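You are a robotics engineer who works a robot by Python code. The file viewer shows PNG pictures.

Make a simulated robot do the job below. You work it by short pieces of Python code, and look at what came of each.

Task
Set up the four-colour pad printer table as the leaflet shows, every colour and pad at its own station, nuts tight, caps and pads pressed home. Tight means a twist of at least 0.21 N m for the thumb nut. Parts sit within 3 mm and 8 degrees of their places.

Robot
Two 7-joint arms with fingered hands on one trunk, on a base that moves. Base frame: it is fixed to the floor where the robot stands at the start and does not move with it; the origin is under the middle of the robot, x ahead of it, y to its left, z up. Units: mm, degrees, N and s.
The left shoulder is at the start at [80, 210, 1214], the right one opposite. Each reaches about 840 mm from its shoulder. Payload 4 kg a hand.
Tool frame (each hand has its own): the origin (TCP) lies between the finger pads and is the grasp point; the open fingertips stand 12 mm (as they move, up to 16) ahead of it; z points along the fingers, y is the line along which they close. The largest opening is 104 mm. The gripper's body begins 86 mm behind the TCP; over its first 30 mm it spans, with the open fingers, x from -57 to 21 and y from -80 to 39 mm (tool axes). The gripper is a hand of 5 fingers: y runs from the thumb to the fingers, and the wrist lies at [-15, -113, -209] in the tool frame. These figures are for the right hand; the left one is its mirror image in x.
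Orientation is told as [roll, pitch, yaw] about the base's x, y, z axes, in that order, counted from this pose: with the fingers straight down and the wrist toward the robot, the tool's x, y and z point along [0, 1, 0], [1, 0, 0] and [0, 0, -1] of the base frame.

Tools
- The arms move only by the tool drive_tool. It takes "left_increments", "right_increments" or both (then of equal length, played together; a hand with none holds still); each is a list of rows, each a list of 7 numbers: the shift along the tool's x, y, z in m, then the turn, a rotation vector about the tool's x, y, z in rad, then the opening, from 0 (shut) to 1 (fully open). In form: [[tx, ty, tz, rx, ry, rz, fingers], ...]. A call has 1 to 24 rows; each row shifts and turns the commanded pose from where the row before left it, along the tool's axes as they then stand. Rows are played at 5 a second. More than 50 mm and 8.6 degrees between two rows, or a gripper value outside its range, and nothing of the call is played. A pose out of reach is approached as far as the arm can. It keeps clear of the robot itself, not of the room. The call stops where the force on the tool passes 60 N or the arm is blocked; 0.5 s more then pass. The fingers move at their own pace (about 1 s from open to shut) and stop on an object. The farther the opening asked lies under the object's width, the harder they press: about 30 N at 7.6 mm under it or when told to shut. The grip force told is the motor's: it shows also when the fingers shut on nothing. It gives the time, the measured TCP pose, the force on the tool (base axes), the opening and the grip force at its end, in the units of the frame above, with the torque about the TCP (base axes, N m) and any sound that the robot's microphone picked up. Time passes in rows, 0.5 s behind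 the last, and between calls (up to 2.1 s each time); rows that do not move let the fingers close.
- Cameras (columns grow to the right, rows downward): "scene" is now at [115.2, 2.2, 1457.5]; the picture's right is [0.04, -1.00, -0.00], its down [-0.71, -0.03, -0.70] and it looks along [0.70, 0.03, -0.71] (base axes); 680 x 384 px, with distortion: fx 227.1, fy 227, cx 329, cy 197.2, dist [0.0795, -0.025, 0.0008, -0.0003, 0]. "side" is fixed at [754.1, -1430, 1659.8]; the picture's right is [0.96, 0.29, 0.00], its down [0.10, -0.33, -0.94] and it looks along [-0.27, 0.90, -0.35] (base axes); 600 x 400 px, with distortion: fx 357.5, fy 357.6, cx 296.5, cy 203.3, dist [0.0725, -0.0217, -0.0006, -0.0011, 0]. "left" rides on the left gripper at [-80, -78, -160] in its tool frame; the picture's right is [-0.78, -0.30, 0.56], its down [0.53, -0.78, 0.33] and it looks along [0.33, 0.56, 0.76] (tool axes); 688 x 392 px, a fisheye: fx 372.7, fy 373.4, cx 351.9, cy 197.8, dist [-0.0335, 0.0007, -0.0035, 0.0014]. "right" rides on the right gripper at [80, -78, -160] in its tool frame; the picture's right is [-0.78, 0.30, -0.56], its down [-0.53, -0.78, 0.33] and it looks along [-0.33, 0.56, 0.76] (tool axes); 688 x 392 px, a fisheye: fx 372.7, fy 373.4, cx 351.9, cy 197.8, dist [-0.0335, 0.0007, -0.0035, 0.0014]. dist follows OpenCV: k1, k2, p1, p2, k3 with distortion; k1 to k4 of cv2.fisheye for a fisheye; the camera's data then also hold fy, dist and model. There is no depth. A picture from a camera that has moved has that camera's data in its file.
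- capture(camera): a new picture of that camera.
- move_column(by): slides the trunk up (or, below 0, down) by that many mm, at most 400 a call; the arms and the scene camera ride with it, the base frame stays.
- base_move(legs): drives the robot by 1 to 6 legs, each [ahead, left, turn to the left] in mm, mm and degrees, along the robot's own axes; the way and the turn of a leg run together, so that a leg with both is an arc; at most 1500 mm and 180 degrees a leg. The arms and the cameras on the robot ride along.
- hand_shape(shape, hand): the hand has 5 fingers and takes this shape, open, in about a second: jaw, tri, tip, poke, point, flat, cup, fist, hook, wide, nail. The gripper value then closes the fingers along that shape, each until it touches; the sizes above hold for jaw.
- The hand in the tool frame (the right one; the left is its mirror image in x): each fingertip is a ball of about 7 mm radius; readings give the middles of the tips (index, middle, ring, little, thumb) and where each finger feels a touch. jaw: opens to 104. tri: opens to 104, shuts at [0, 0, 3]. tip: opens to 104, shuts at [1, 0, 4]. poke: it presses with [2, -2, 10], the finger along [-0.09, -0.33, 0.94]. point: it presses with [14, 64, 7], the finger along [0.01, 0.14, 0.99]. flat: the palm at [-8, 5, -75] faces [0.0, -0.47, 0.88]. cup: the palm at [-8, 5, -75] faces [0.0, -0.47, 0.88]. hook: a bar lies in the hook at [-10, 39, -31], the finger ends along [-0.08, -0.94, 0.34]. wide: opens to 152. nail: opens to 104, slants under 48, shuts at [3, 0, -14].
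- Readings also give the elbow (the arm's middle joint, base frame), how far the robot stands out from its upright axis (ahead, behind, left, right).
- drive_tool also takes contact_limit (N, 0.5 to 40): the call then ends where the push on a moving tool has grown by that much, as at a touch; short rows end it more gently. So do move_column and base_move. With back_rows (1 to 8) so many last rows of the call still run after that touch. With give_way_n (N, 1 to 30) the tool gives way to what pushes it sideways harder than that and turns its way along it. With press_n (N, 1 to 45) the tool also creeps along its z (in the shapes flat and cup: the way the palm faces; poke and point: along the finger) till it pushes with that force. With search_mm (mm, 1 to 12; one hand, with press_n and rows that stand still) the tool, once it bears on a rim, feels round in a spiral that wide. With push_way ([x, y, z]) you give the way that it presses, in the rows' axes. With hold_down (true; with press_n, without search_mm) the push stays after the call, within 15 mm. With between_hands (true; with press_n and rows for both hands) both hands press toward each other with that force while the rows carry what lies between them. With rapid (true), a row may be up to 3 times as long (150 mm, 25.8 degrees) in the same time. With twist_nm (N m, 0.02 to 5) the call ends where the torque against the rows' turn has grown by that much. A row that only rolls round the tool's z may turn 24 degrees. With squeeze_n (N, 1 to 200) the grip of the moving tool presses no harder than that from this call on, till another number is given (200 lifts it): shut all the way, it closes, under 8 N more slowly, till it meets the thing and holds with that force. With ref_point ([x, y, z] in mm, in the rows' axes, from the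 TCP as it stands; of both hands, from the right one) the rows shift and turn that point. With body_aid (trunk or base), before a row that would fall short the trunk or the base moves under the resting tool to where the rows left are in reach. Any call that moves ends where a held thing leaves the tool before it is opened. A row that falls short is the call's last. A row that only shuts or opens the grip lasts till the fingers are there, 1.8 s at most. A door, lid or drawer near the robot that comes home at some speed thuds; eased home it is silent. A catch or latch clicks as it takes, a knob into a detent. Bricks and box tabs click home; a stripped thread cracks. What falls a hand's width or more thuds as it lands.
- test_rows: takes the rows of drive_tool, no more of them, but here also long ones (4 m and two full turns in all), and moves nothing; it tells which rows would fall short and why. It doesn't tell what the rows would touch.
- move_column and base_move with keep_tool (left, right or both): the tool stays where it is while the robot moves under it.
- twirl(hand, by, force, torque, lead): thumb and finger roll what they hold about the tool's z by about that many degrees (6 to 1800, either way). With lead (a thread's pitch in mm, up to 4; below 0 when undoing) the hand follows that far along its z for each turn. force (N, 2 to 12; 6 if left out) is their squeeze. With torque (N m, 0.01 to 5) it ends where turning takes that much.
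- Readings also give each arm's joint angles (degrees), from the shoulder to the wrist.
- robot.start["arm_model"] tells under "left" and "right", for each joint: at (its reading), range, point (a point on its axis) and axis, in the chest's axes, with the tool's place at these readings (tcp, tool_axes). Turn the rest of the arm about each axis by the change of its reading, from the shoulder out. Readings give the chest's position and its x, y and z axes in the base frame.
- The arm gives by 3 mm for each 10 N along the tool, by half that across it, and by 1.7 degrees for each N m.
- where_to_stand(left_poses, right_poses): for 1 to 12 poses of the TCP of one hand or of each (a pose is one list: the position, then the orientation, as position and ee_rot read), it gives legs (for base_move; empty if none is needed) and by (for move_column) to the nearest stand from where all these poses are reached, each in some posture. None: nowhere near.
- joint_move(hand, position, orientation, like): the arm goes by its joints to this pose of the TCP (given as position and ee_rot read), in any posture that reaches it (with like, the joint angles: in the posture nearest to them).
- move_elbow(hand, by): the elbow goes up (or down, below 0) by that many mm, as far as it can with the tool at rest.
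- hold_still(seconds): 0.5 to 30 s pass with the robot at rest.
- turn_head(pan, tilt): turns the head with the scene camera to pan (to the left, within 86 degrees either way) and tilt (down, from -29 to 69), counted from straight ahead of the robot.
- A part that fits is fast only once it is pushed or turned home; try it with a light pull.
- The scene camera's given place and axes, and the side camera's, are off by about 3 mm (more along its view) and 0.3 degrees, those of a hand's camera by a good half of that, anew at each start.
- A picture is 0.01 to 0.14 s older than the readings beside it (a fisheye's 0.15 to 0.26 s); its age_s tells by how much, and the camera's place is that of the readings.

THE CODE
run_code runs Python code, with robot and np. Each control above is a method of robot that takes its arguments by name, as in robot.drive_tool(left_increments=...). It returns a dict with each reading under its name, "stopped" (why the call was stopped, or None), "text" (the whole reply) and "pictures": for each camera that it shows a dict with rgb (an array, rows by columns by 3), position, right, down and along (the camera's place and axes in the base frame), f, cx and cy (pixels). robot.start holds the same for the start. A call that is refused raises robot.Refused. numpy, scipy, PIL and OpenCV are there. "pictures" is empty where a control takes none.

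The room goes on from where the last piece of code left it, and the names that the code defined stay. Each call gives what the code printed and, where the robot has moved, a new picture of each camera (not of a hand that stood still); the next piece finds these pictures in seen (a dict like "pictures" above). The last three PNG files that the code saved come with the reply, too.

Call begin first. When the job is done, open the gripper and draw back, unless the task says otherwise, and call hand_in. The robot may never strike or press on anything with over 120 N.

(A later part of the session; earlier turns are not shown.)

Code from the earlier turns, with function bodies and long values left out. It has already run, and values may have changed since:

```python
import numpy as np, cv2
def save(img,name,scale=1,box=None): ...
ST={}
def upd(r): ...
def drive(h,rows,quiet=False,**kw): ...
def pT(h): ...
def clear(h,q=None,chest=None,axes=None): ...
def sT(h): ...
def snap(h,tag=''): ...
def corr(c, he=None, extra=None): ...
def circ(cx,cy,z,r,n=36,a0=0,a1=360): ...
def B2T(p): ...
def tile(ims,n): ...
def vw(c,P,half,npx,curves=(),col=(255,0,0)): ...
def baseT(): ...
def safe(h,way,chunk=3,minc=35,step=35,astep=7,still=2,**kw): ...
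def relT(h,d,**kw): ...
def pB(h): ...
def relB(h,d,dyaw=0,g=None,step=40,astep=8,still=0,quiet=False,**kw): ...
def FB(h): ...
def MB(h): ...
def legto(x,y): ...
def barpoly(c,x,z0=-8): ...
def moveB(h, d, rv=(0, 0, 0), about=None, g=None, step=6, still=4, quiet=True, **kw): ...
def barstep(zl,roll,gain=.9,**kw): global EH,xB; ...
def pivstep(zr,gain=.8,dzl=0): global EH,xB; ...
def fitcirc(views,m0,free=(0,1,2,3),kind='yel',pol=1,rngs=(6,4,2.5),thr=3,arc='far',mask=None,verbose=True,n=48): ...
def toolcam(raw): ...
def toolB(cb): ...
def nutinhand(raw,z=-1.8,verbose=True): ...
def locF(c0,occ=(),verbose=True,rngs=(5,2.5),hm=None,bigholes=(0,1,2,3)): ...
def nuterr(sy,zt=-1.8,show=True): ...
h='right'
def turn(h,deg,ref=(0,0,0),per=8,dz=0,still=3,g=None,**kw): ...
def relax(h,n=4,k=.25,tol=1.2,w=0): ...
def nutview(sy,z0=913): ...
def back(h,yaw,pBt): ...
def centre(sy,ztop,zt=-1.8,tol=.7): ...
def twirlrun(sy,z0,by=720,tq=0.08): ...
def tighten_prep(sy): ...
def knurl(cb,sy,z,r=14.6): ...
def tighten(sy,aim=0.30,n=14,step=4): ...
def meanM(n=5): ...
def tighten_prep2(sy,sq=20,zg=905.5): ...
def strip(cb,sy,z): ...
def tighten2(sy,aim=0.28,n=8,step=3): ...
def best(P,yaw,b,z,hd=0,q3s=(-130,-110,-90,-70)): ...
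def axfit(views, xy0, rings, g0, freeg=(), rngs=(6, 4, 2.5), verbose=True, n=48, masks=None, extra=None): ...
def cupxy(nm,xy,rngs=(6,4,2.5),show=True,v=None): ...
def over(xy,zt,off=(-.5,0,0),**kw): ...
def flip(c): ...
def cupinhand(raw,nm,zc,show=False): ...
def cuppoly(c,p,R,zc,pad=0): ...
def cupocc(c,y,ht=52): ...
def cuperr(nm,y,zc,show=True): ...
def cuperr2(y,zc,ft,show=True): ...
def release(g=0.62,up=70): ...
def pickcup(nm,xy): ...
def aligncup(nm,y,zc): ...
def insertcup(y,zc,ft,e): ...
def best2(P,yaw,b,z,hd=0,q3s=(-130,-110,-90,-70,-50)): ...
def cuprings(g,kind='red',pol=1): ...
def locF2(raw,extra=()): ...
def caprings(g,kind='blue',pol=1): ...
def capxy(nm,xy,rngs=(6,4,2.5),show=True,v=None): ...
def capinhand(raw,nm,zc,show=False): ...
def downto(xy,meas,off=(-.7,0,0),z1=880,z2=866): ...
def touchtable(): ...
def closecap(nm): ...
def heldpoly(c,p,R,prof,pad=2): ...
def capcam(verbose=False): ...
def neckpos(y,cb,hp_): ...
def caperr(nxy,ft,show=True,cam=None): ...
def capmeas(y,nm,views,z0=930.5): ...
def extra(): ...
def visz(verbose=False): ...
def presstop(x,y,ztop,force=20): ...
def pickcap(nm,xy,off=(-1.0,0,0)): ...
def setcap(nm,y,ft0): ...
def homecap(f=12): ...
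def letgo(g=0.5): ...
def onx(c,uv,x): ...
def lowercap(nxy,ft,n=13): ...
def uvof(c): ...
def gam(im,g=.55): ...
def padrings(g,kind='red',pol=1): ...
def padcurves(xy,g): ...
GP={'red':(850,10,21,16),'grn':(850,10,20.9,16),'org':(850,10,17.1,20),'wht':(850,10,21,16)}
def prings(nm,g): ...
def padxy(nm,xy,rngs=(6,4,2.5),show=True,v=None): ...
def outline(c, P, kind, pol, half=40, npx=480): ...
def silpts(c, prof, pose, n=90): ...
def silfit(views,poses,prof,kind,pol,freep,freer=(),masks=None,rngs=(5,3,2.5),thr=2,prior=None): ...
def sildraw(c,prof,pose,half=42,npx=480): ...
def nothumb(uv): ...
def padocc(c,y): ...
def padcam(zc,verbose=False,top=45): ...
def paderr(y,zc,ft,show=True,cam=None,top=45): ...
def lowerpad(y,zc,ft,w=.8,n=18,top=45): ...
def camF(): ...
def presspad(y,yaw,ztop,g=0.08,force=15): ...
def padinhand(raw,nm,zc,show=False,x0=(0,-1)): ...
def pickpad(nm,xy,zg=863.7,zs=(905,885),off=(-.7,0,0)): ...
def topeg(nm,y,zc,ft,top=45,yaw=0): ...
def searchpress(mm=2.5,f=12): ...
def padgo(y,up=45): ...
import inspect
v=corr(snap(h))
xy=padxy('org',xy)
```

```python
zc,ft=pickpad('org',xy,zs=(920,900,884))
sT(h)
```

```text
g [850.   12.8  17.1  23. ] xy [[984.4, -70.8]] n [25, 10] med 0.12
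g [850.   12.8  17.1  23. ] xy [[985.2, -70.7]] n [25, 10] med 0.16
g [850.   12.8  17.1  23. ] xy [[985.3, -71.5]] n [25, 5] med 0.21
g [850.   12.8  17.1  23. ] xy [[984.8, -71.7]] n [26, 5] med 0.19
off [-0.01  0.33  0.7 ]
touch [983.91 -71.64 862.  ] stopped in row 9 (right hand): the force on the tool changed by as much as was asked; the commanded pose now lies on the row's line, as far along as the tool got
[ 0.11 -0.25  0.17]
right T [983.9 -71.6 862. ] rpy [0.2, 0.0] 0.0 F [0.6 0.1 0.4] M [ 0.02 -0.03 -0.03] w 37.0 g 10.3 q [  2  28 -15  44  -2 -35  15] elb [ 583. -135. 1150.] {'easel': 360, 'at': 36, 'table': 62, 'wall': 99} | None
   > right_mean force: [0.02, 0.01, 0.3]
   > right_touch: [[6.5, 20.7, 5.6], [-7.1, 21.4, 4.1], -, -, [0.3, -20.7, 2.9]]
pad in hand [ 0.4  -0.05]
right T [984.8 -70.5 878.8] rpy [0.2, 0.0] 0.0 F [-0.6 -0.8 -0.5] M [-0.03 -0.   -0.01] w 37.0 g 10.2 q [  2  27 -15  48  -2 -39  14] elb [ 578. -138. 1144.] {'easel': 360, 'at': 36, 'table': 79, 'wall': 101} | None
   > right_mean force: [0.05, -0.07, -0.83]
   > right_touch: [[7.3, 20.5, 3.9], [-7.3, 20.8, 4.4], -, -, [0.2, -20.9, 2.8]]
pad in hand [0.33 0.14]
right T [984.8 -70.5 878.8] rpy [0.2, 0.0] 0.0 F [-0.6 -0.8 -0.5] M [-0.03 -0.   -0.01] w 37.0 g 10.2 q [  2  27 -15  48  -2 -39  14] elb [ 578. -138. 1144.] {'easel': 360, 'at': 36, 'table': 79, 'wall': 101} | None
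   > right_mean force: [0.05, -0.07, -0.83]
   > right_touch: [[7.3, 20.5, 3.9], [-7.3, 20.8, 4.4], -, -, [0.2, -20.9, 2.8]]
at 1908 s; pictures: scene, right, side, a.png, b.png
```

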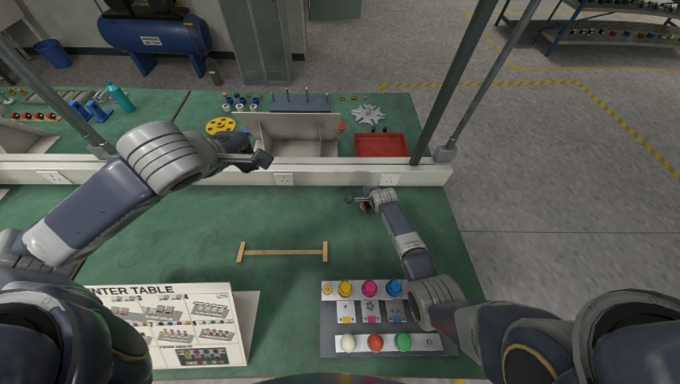

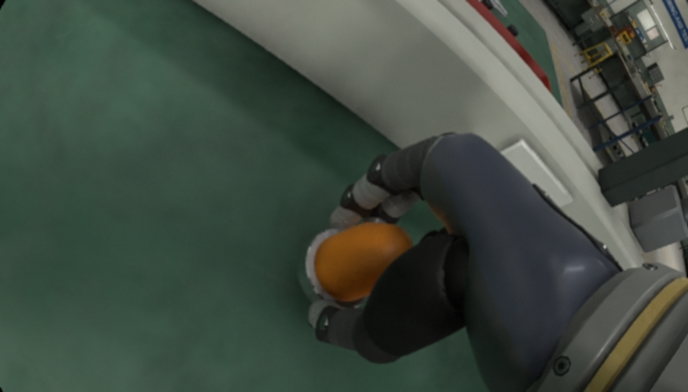

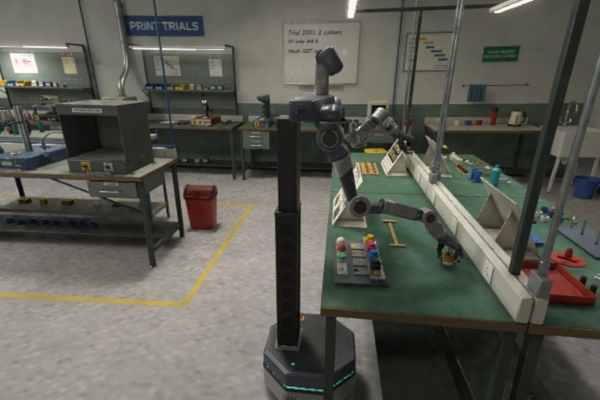

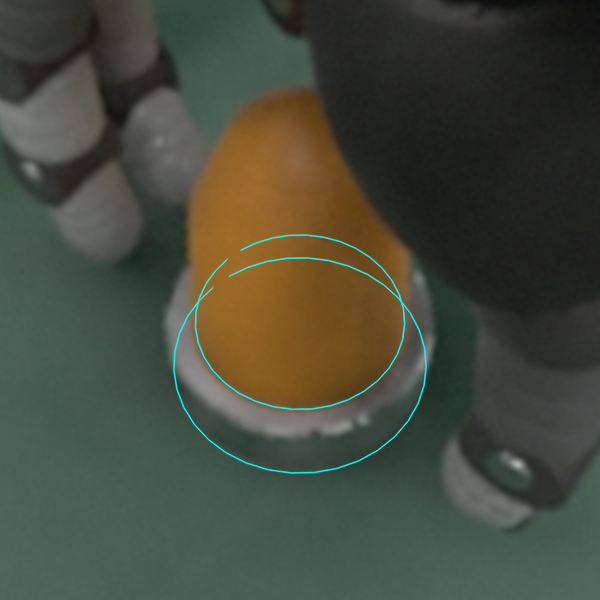

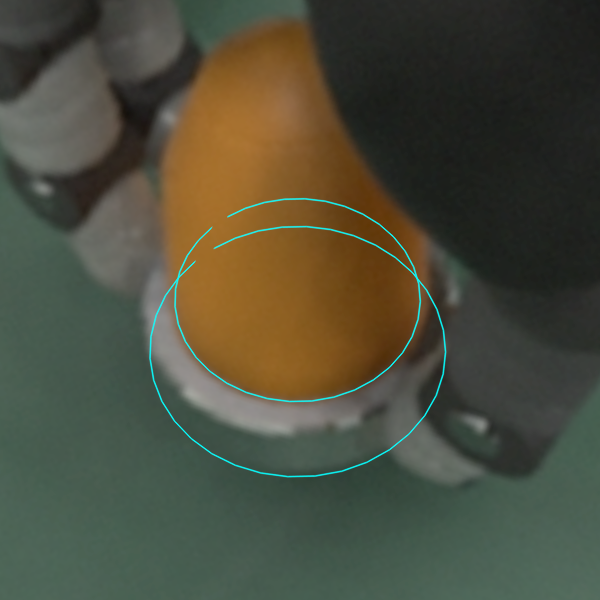

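```python
relT(h,(-5,0,50),step=10,quiet=True)
safe(h,[(np.array([905,-110,1015]),0)],step=25)
print(baseT())
legto(230,50); legto(88,20); sT(h)
print(padinhand(snap(h),'org',zc,True,x0=ft))
```

```text
min easel 355 | right T [ 905.  -110.9 1012.3] rpy [-0.4, -0.1] 0.0 F [-0.7 -0.4 -1.4] M [ 0.01 -0.04  0.01] w 37.1 g 10.1 q [ 10  13 -12  92   1 -68   3] elb [ 504. -144. 1126.] {'easel': 355, 'at': 36, 'table': 163, 'wall': 226} | None
   > right_mean force: [-0.33, -0.08, -0.9]
   > right_touch: [[6.6, 21.5, 4.2], [-7.3, 21.2, 4.2], -, -, [-0.4, -20.8, 3.2]]
[379.49  83.67   0.2 ]
[225.03  46.13   0.2 ] None
[81.41 24.03  0.4 ] None
right T [ 614.7 -169.9 1014. ] rpy [-0.4, -0.1] 0.1 F [-0.2 -0.3  0.7] M [ 0.   -0.04 -0.02] w 37.1 g 9.3 q [ 10  14 -12  92   1 -68   3] elb [ 215. -200. 1124.] {'easel': 370, 'at': 36, 'table': 213, 'wall': 491} | None
   > right_touch: [[7.1, 20.7, 3.6], [-6.7, 21.5, 4.1], -, -, [-0.2, -20.6, 2.7]]
pad in hand [0.44 0.31]
[0.44 0.31]
at 1916 s; pictures: scene, right, left, side, b.png
```

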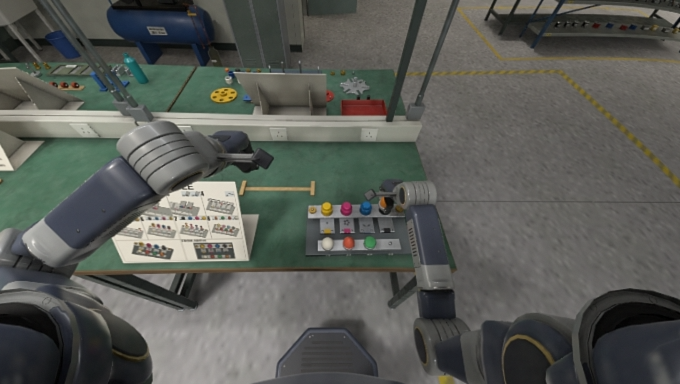

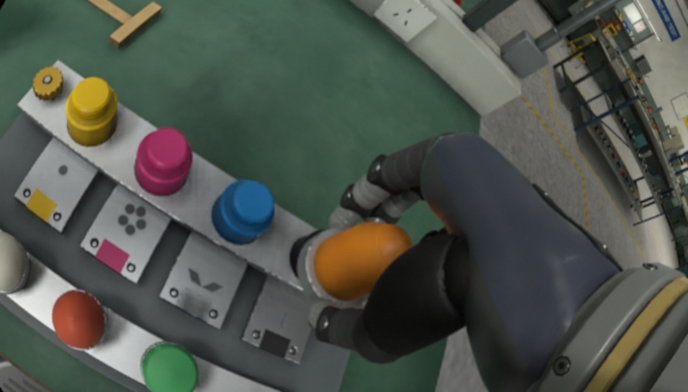

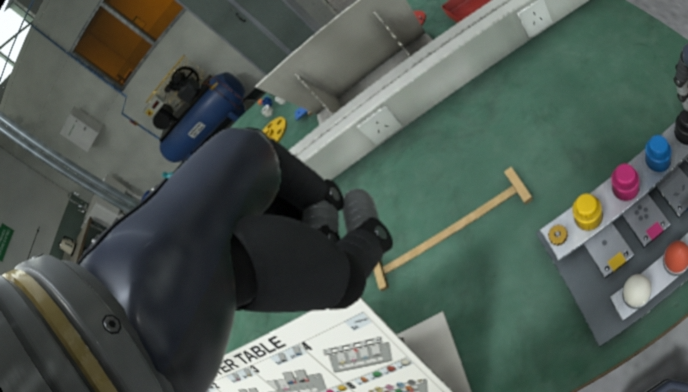

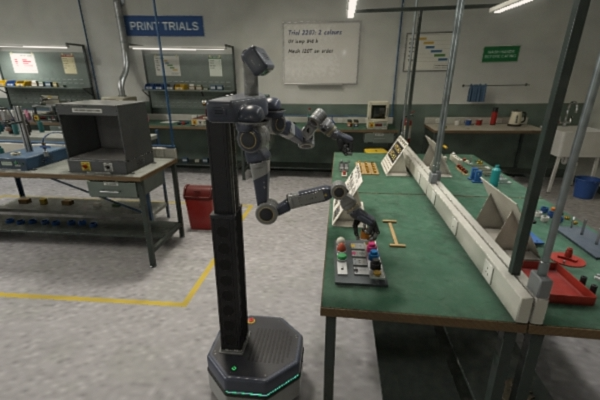

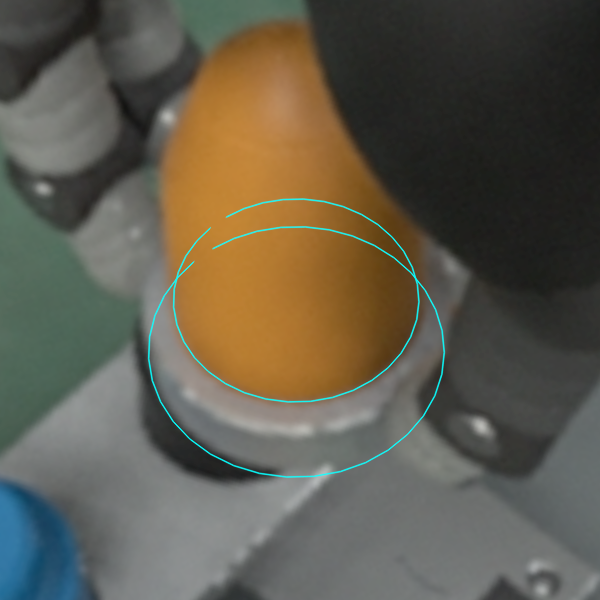

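```python
ft,e=topeg('org',-114,12.0,ft,top=62)
```

```text
min easel 417 | right T [ 526.3 -205.5  952.1] rpy [-0.1, -0.1] 0.1 F [-0.2  0.2 -1.2] M [-0.01 -0.04  0.02] w 36.7 g 9.9 q [ 16  -6  -7  99   6 -57 -10] elb [ 115. -176. 1125.] {'easel': 417, 'at': 36, 'table': 153, 'wall': 560} | None
   > right_mean force: [0.07, -0.06, -1.18]
   > right_touch: [[6.1, 19.6, 4.2], [-7.2, 21.7, 4.2], -, -, [0.3, -22.1, 2.7]]
locF [ 0.39  0.63 -0.51  0.07  0.06  0.01] [(3, 10), (4, 34), (5, 21), (8, 10), (10, 9), (11, 10), (12, 10), (14, 9), (15, 9), (16, 10), (18, 9), (19, 9), (20, 5), (23, 9), (24, 47), (25, 9)] med 0.17
pad in hand [ 0.14 -0.39]
pad err [ 0.3 -0.7 52.3] F [ 0.1 -0.1 -1.2] M [-0.01 -0.04  0.02] w 36.7 z 952.1 
pad err [ 1.4  0.4 14.8] F [ 0.   0.1 -0.7] M [-0.01 -0.03 -0.02] w 36.7 z 917.3 
pad err [ 1.5  0.4 14.8] F [ 0.   0.1 -0.7] M [-0.01 -0.03 -0.02] w 36.7 z 917.3 
pad err [-1.   0.1  3.5] F [ 0.2  0.1 -0.7] M [ 0.02  0.01 -0.03] w 36.7 z 904.6 
pad err [-1.  -0.1  2.9] F [ 0.2 -0.4 -1. ] M [-0.01  0.   -0.02] w 36.4 z 904.7 
pad err [1.2 0.6 1.6] F [ 0.2 -0.2 -0.8] M [ 0.01 -0.    0.01] w 36.4 z 902.3 
pad err [-0.  -0.   0.8] F [ 0.2 -0.  -1. ] M [ 0.    0.   -0.03] w 37.0 z 901.0 
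pad err [ 0.1  0.2 -0.2] F [-0.2 -0.  -0.7] M [0.02 0.02 0.03] w 37.0 z 901.7 
pad err [-0.  -0.4 -0.8] F [ 0.1 -0.1 -1. ] M [-0.01  0.01  0.  ] w 37.0 z 900.1 
pad err [ 0.1  0.3 -1.8] F [ 0.2  0.3 -0.9] M [-0.01  0.01 -0.02] w 36.7 z 899.8 
pad err [-0.3  0.8 -3.2] F [1.4 0.3 0. ] M [ 0.   -0.03 -0.02] w 36.6 z 896.6 
pad err [ 0.   0.1 -4.4] F [-0.1  0.2 -0.9] M [-0.03 -0.   -0.02] w 37.0 z 896.7 
pad err [ 0.1  0.6 -5. ] F [ 0.1  0.1 -0.9] M [-0.01  0.02  0.01] w 37.0 z 896.9 
pad err [ 0.1  0.9 -5.8] F [ 0.1 -0.4 -0.7] M [-0.01  0.01 -0.03] w 37.0 z 895.2 
pad err [ 0.6  0.2 -7. ] F [-1.   0.  -0.6] M [0.01 0.02 0.04] w 37.1 z 894.4 
pad err [ 0.6  0.7 -7.6] F [-0.3 -0.1 -0.6] M [ 0.03 -0.03  0.01] w 36.6 z 892.8 
pad err [ 0.4  0.6 -9.1] F [-0.  -0.1 -0.8] M [0.   0.   0.04] w 36.7 z 892.6 
pad err [ 0.2  0.1 -9.6] F [-0.3  0.7 -0.6] M [-0.02  0.05 -0.04] w 36.7 z 891.4 
pad err [  0.4   0.3 -10.2] F [-0.1 -0.5  0.6] M [ 0.02  0.03 -0.02] w 37.3 z 890.9 
pad err [  0.5   0.3 -10.4] F [-0.5 -0.6  2.8] M [ 0.   -0.03  0.01] w 37.3 z 890.9
at 1942 s; pictures: scene, right, side, b.png, a.png
```

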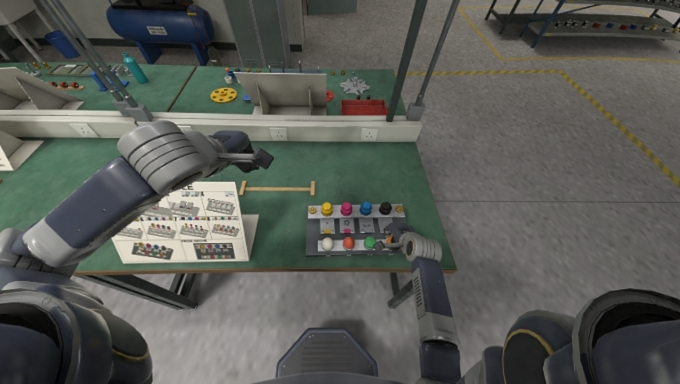

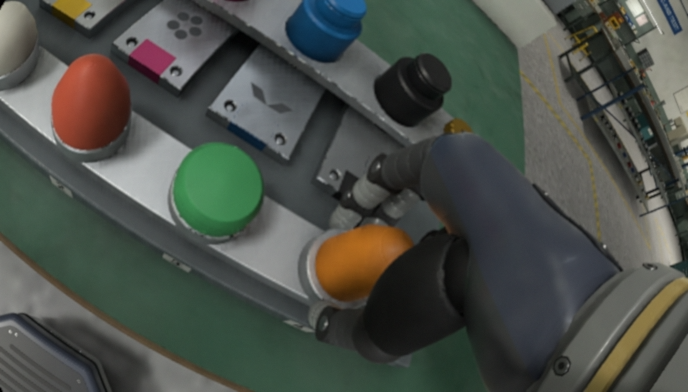

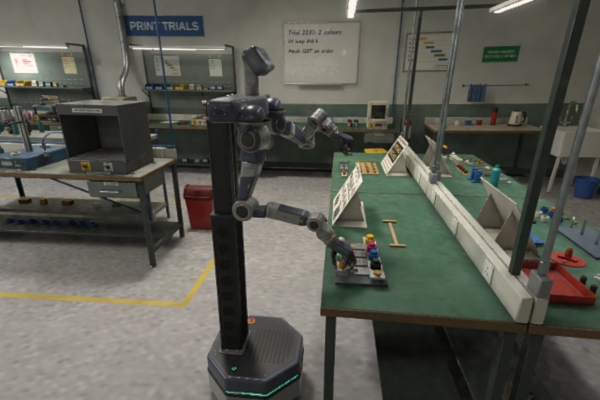

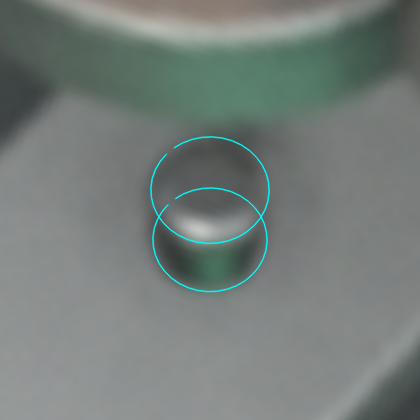

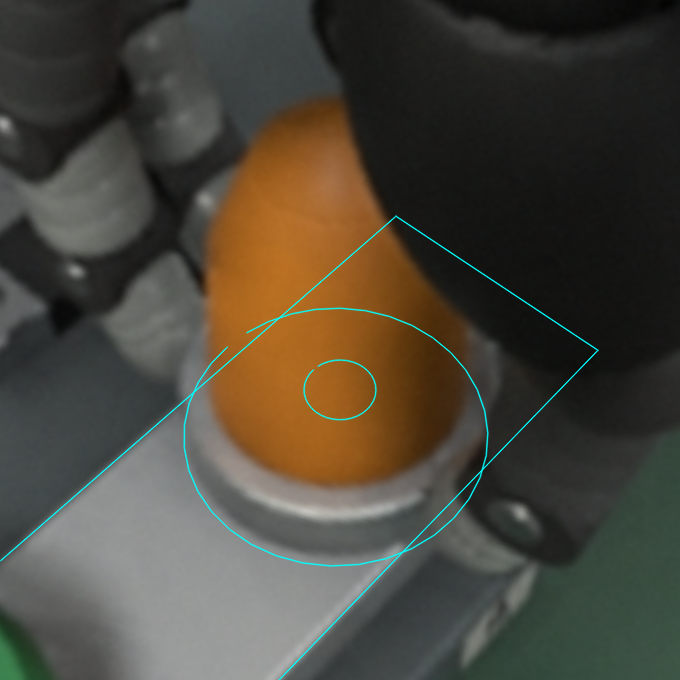

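```python
H=homecap(); print(H); e=paderr(-114,12.0,ft,top=62)
```

```text
6 [-1.  -0.8  5.1] [ -73.11 -114.16  889.7 ] [] None
12 [-2.2 -0.5 10.2] [ -73.4  -113.08  889.2 ] [] None
['heard: snap']
pad err [  1.    0.6 -10.8] F [-2.2 -0.5 10.2] M [-0.02  0.06  0.  ] w 36.1 z 889.2
at 1946 s; pictures: scene, side, a.png
```

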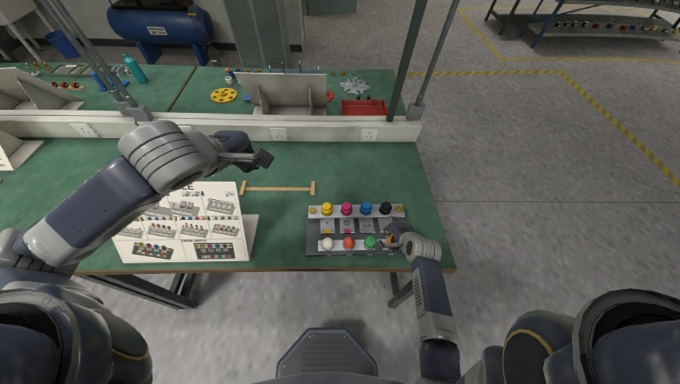

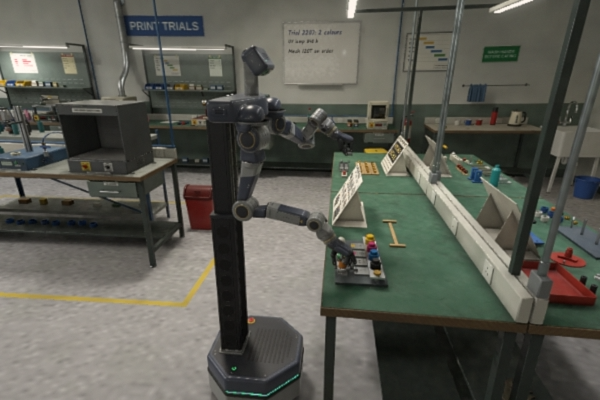

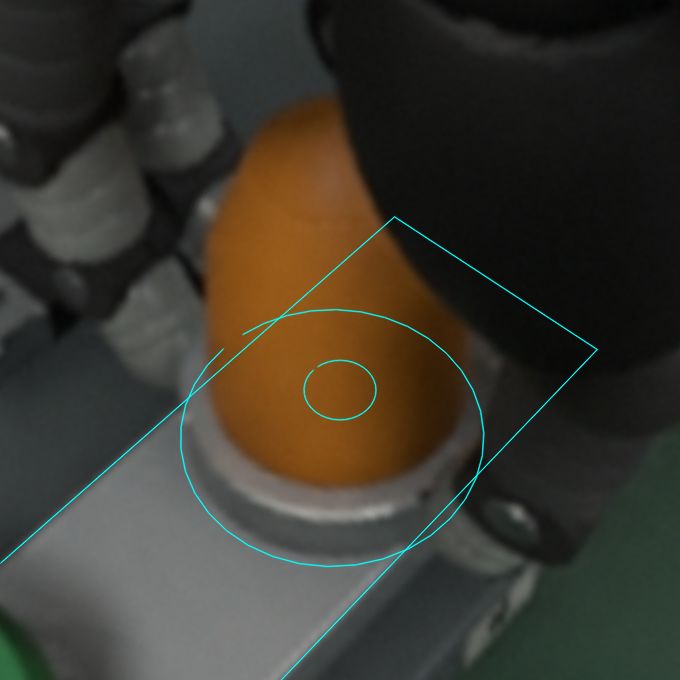

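```python
drive(h,[[0,0,0,0,0,0,0.]]*6,press_n=2,quiet=True); print(FB(h),pB(h))
for i in range(8):
    relB(h,(0,0,.35),still=4,quiet=True); F=FB(h); print(np.round(F,1),pB(h)[2],extra())
    if F[2]<-2.2: break
for ff in (4,10):
    drive(h,[[0,0,0,0,0,0,0.]]*8,press_n=ff,quiet=True); print(ff,np.round(FB(h),1),pB(h),extra())
padgo(-114,up=85); sT(h)
```

```text
[ 0.28 -1.18  3.07] [ -73.34 -115.24  891.1 ]
[ 2.2 -1.5 -1. ] 891.4 []
[ 2.4 -1.3 -0.6] 891.4 []
[ 2.3 -1.4 -0.5] 891.1 []
[ 2.6 -1.1 -1. ] 891.2 []
[ 2.9 -1.4 -1.2] 891.2 []
[ 1.7 -1.2 -1. ] 891.2 []
[ 0.5  0.7 -1.6] 891.4 []
[ 0.5  1.3 -3.7] 891.4 []
4 [-2.   1.8  2.8] [ -74.11 -113.55  890.1 ] []
10 [-3.5  2.   8.3] [ -71.88 -114.12  889.9 ] []
[-0.14  0.34 -0.3 ]
right T [ 529.8 -204.   972.8] rpy [-0.1, -0.1] 0.0 F [ 0.3 -0.9  1.3] M [ 0.01 -0.03  0.02] w 59.1 g 0.0 q [ 15  -5  -7 102   5 -60 -10] elb [ 121. -176. 1122.] {'easel': 421, 'at': 36, 'table': 172, 'wall': 565} | None
at 1967 s; pictures: scene, right, side
```

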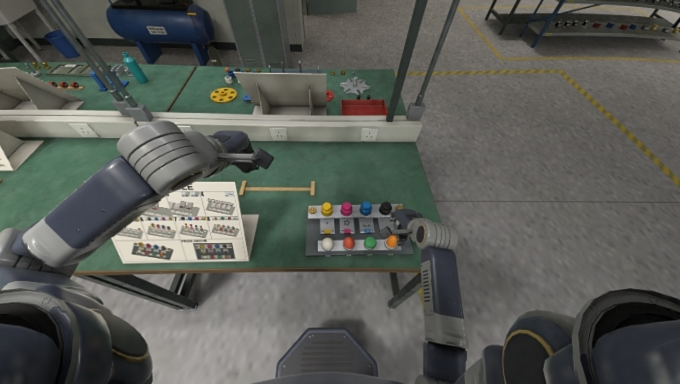

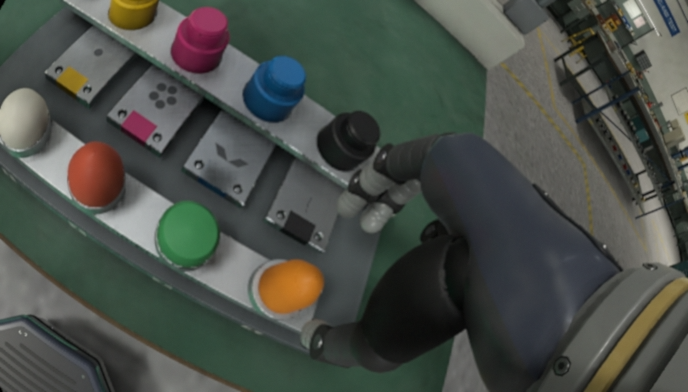

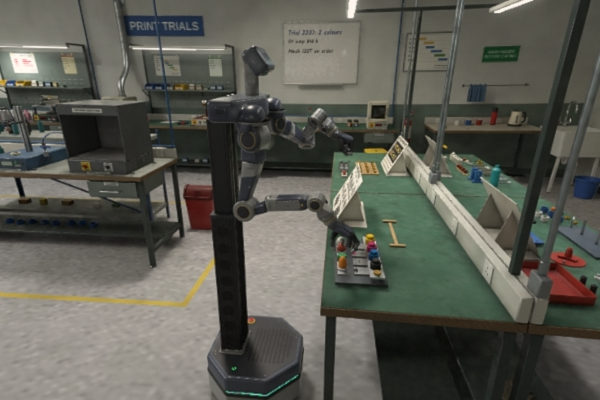

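```python
cb=camF()
ims=[gam(vw(cb,(-74,y,900),48,400,[circ(-74,y,879,22),circ(-74,y,891.8,21.9)],(0,255,255)),.8) for y in (114,38,-38,-114)]
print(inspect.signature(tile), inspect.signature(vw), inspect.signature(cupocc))
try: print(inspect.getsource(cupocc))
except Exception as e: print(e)
save(tile(ims,2),'a.png')
```

```text
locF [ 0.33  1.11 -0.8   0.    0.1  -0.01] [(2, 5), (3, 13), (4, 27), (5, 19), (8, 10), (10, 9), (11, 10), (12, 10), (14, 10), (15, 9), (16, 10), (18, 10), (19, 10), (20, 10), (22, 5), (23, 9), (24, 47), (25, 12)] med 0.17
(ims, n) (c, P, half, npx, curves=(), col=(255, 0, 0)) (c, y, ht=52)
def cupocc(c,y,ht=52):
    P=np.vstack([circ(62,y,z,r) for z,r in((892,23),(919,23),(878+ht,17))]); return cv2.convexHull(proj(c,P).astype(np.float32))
at 1967 s; pictures: a.png
```

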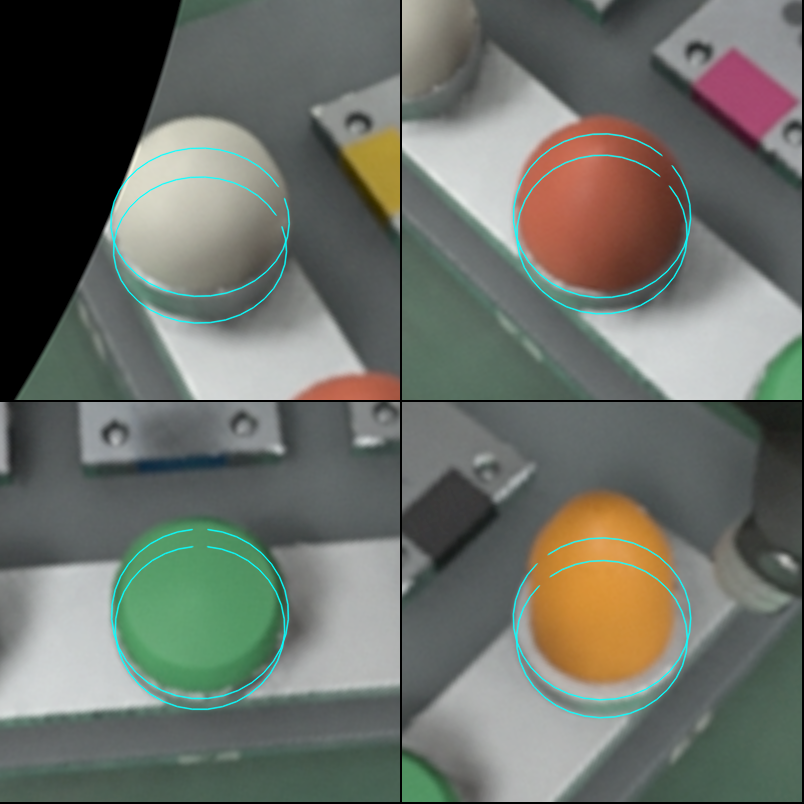

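```python
safe(h,[(np.array([pT(h)[0],pT(h)[1],1040]),0),(B2T((-20,-150,1050)),0)],still=4)
cb=camF()
cur=[]
for y in (114,38,-38,-114):
    cur+=[circ(-74,y,879,22),circ(62,y,933,15)]
save(gam(vw(cb,(0,0,895),200,1000,cur,(0,255,255)),.8),'a.png')
```

```text
min easel 440 | right T [ 580.5 -238.5 1050.3] rpy [0.1, 0.1] 0.1 F [ 0.8 -1.2 -1. ] M [-0.    0.03 -0.01] w 59.1 g 0.0 q [ 17  11  -5 102   8 -77 -11] elb [ 204. -201. 1122.] {'easel': 449, 'at': 36, 'table': 249, 'wall': 532} | None
   > right_mean force: [0.27, -0.04, 0.08]
locF [-0.13  0.44  0.7  -0.04 -0.    0.08] [(0, 35), (2, 21), (4, 18), (5, 20), (6, 10), (8, 9), (10, 9), (11, 9), (12, 10), (14, 9), (15, 9), (16, 10), (18, 9), (19, 9), (20, 10), (22, 9), (23, 9), (24, 68), (25, 25), (26, 12), (27, 9)] med 0.22
at 1969 s; pictures: scene, right, side, a.png
```

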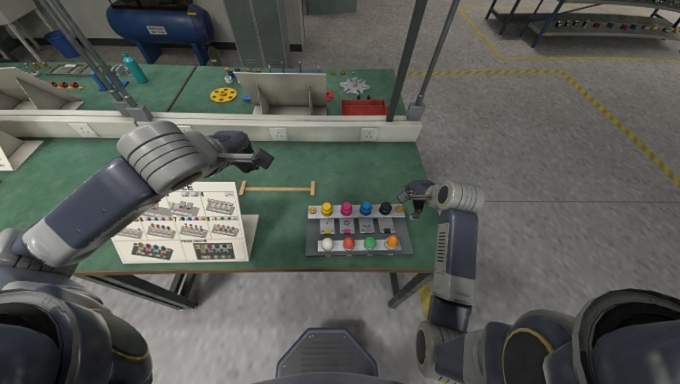

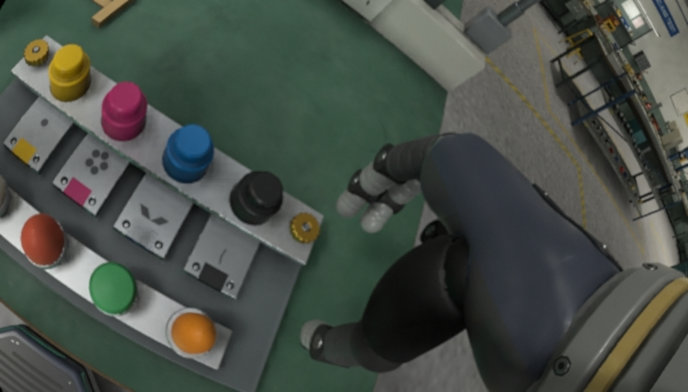

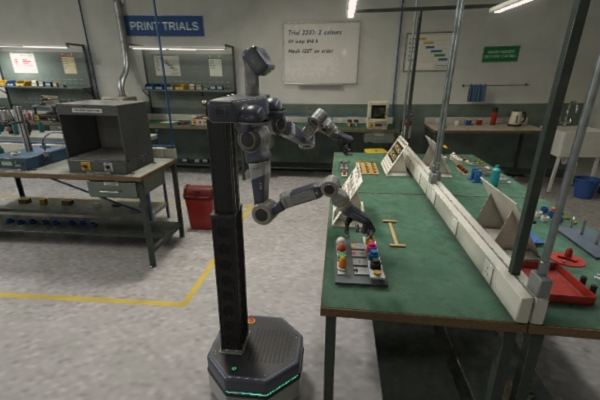

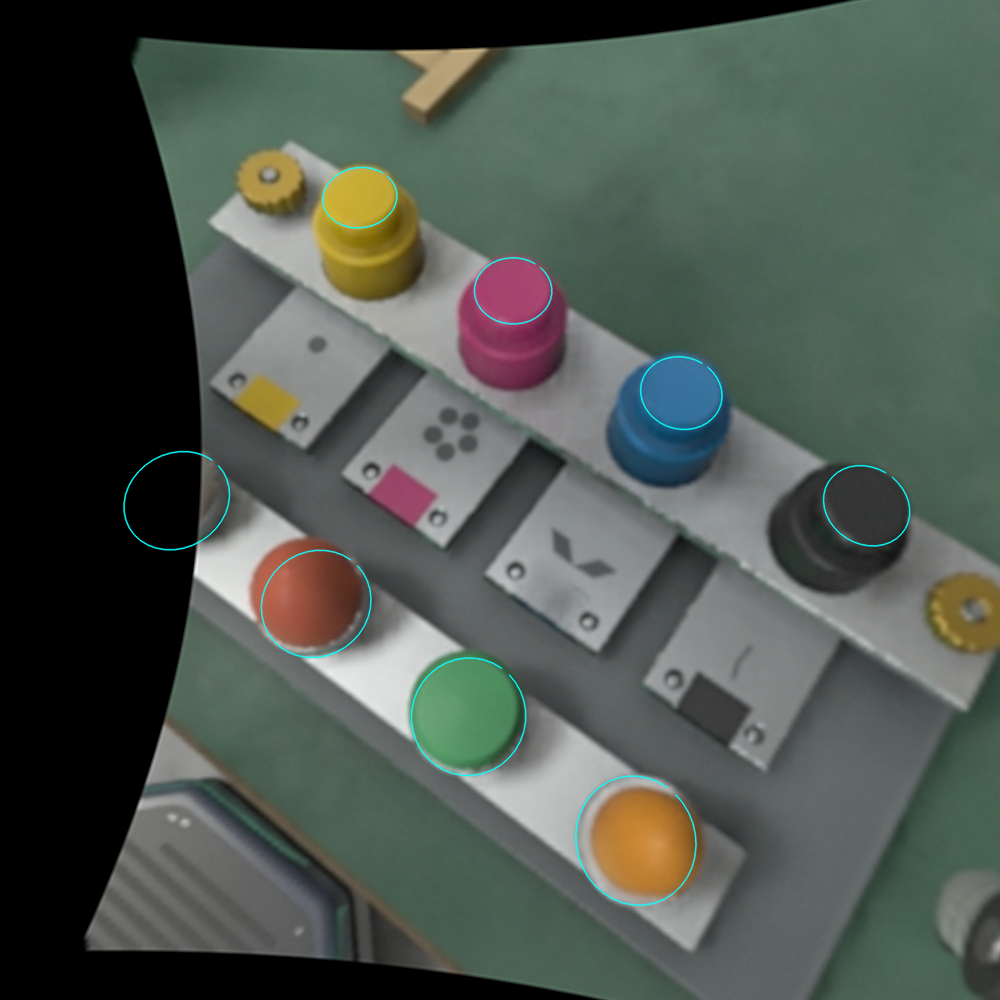

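```python
s0=snap('scene')
safe(h,[(np.array([560,-238,1100]),0)],still=2)
legto(-90,24)
upd(robot.hand_shape(shape='jaw',hand='right')); upd(robot.hand_shape(shape='jaw',hand='left'))
r=robot.drive_tool(left_increments=[[0,0,0,0,0,0,1.]]*4,right_increments=[[0,0,0,0,0,0,1.]]*4); upd(r)
print(r['left_width'],r['right_width'],pT('left'),pT('right'),r['stopped'],extra())
from PIL import Image
im=Image.fromarray(np.asarray(s0['rgb']).astype('uint8')).crop((105,170,425,275)).resize((1280,420),Image.LANCZOS); im.save('a.png')
```

```text
min easel 463 | right T [ 563.2 -236.1 1099.7] rpy [0.1, 0.0] 0.1 F [-0.1  0.6 -0.3] M [-0.02  0.   -0.04] w 59.1 g 0.1 q [ 17  14  -4 111   8 -88 -10] elb [ 216. -204. 1127.] {'easel': 463, 'at': 36, 'table': 263, 'wall': 568} | None
   > right_mean force: [-0.17, 0.22, 0.26]
[-81.7   23.85   0.4 ] None
103.5 98.2 [ 369.12  204.51 1264.3 ] [ 394.1  -236.02 1101.5 ] None []
at 1976 s; pictures: scene, right, left, side, a.png
```

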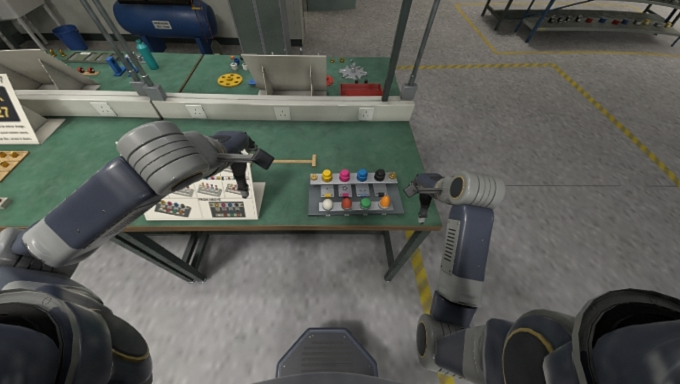

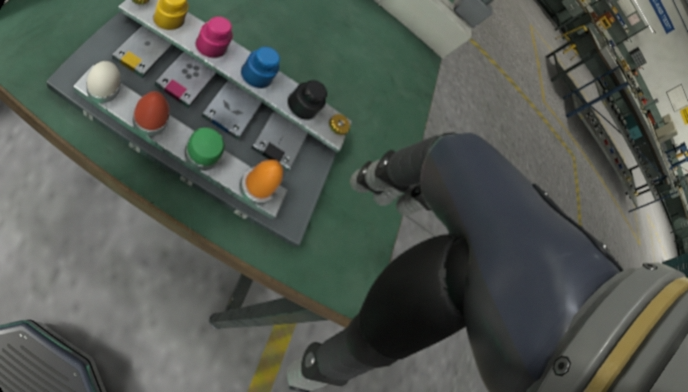

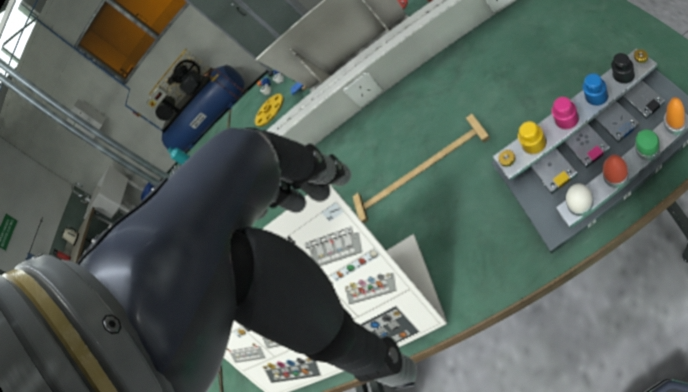

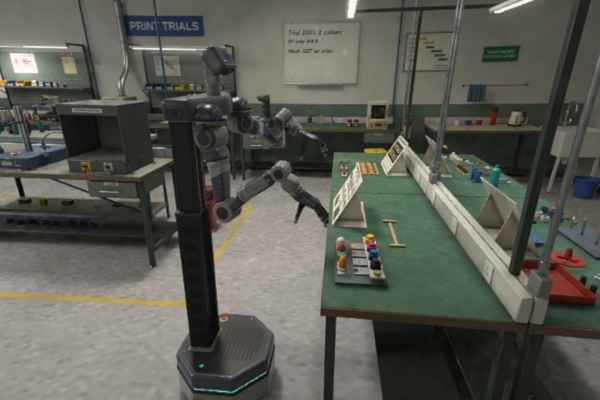

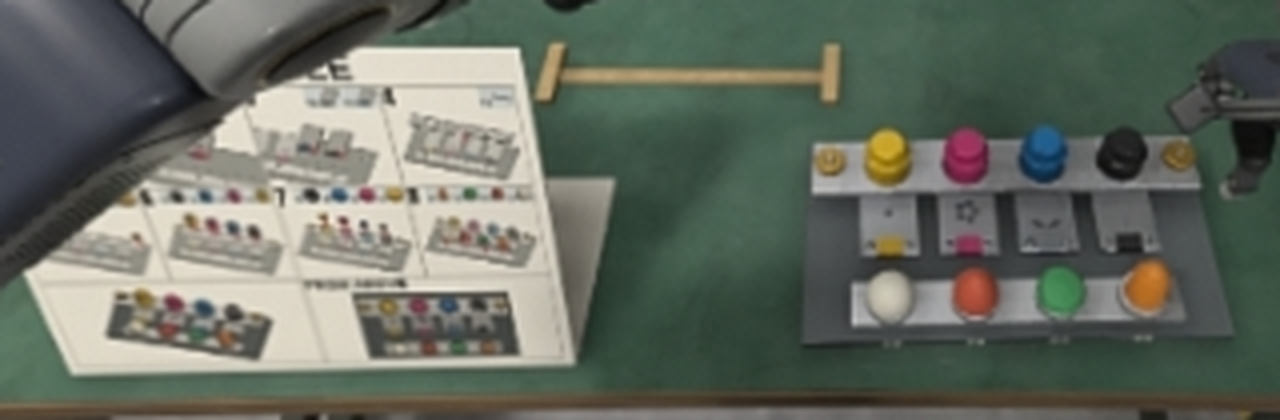

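Request:
hand_in()

```text
Handed in.
```

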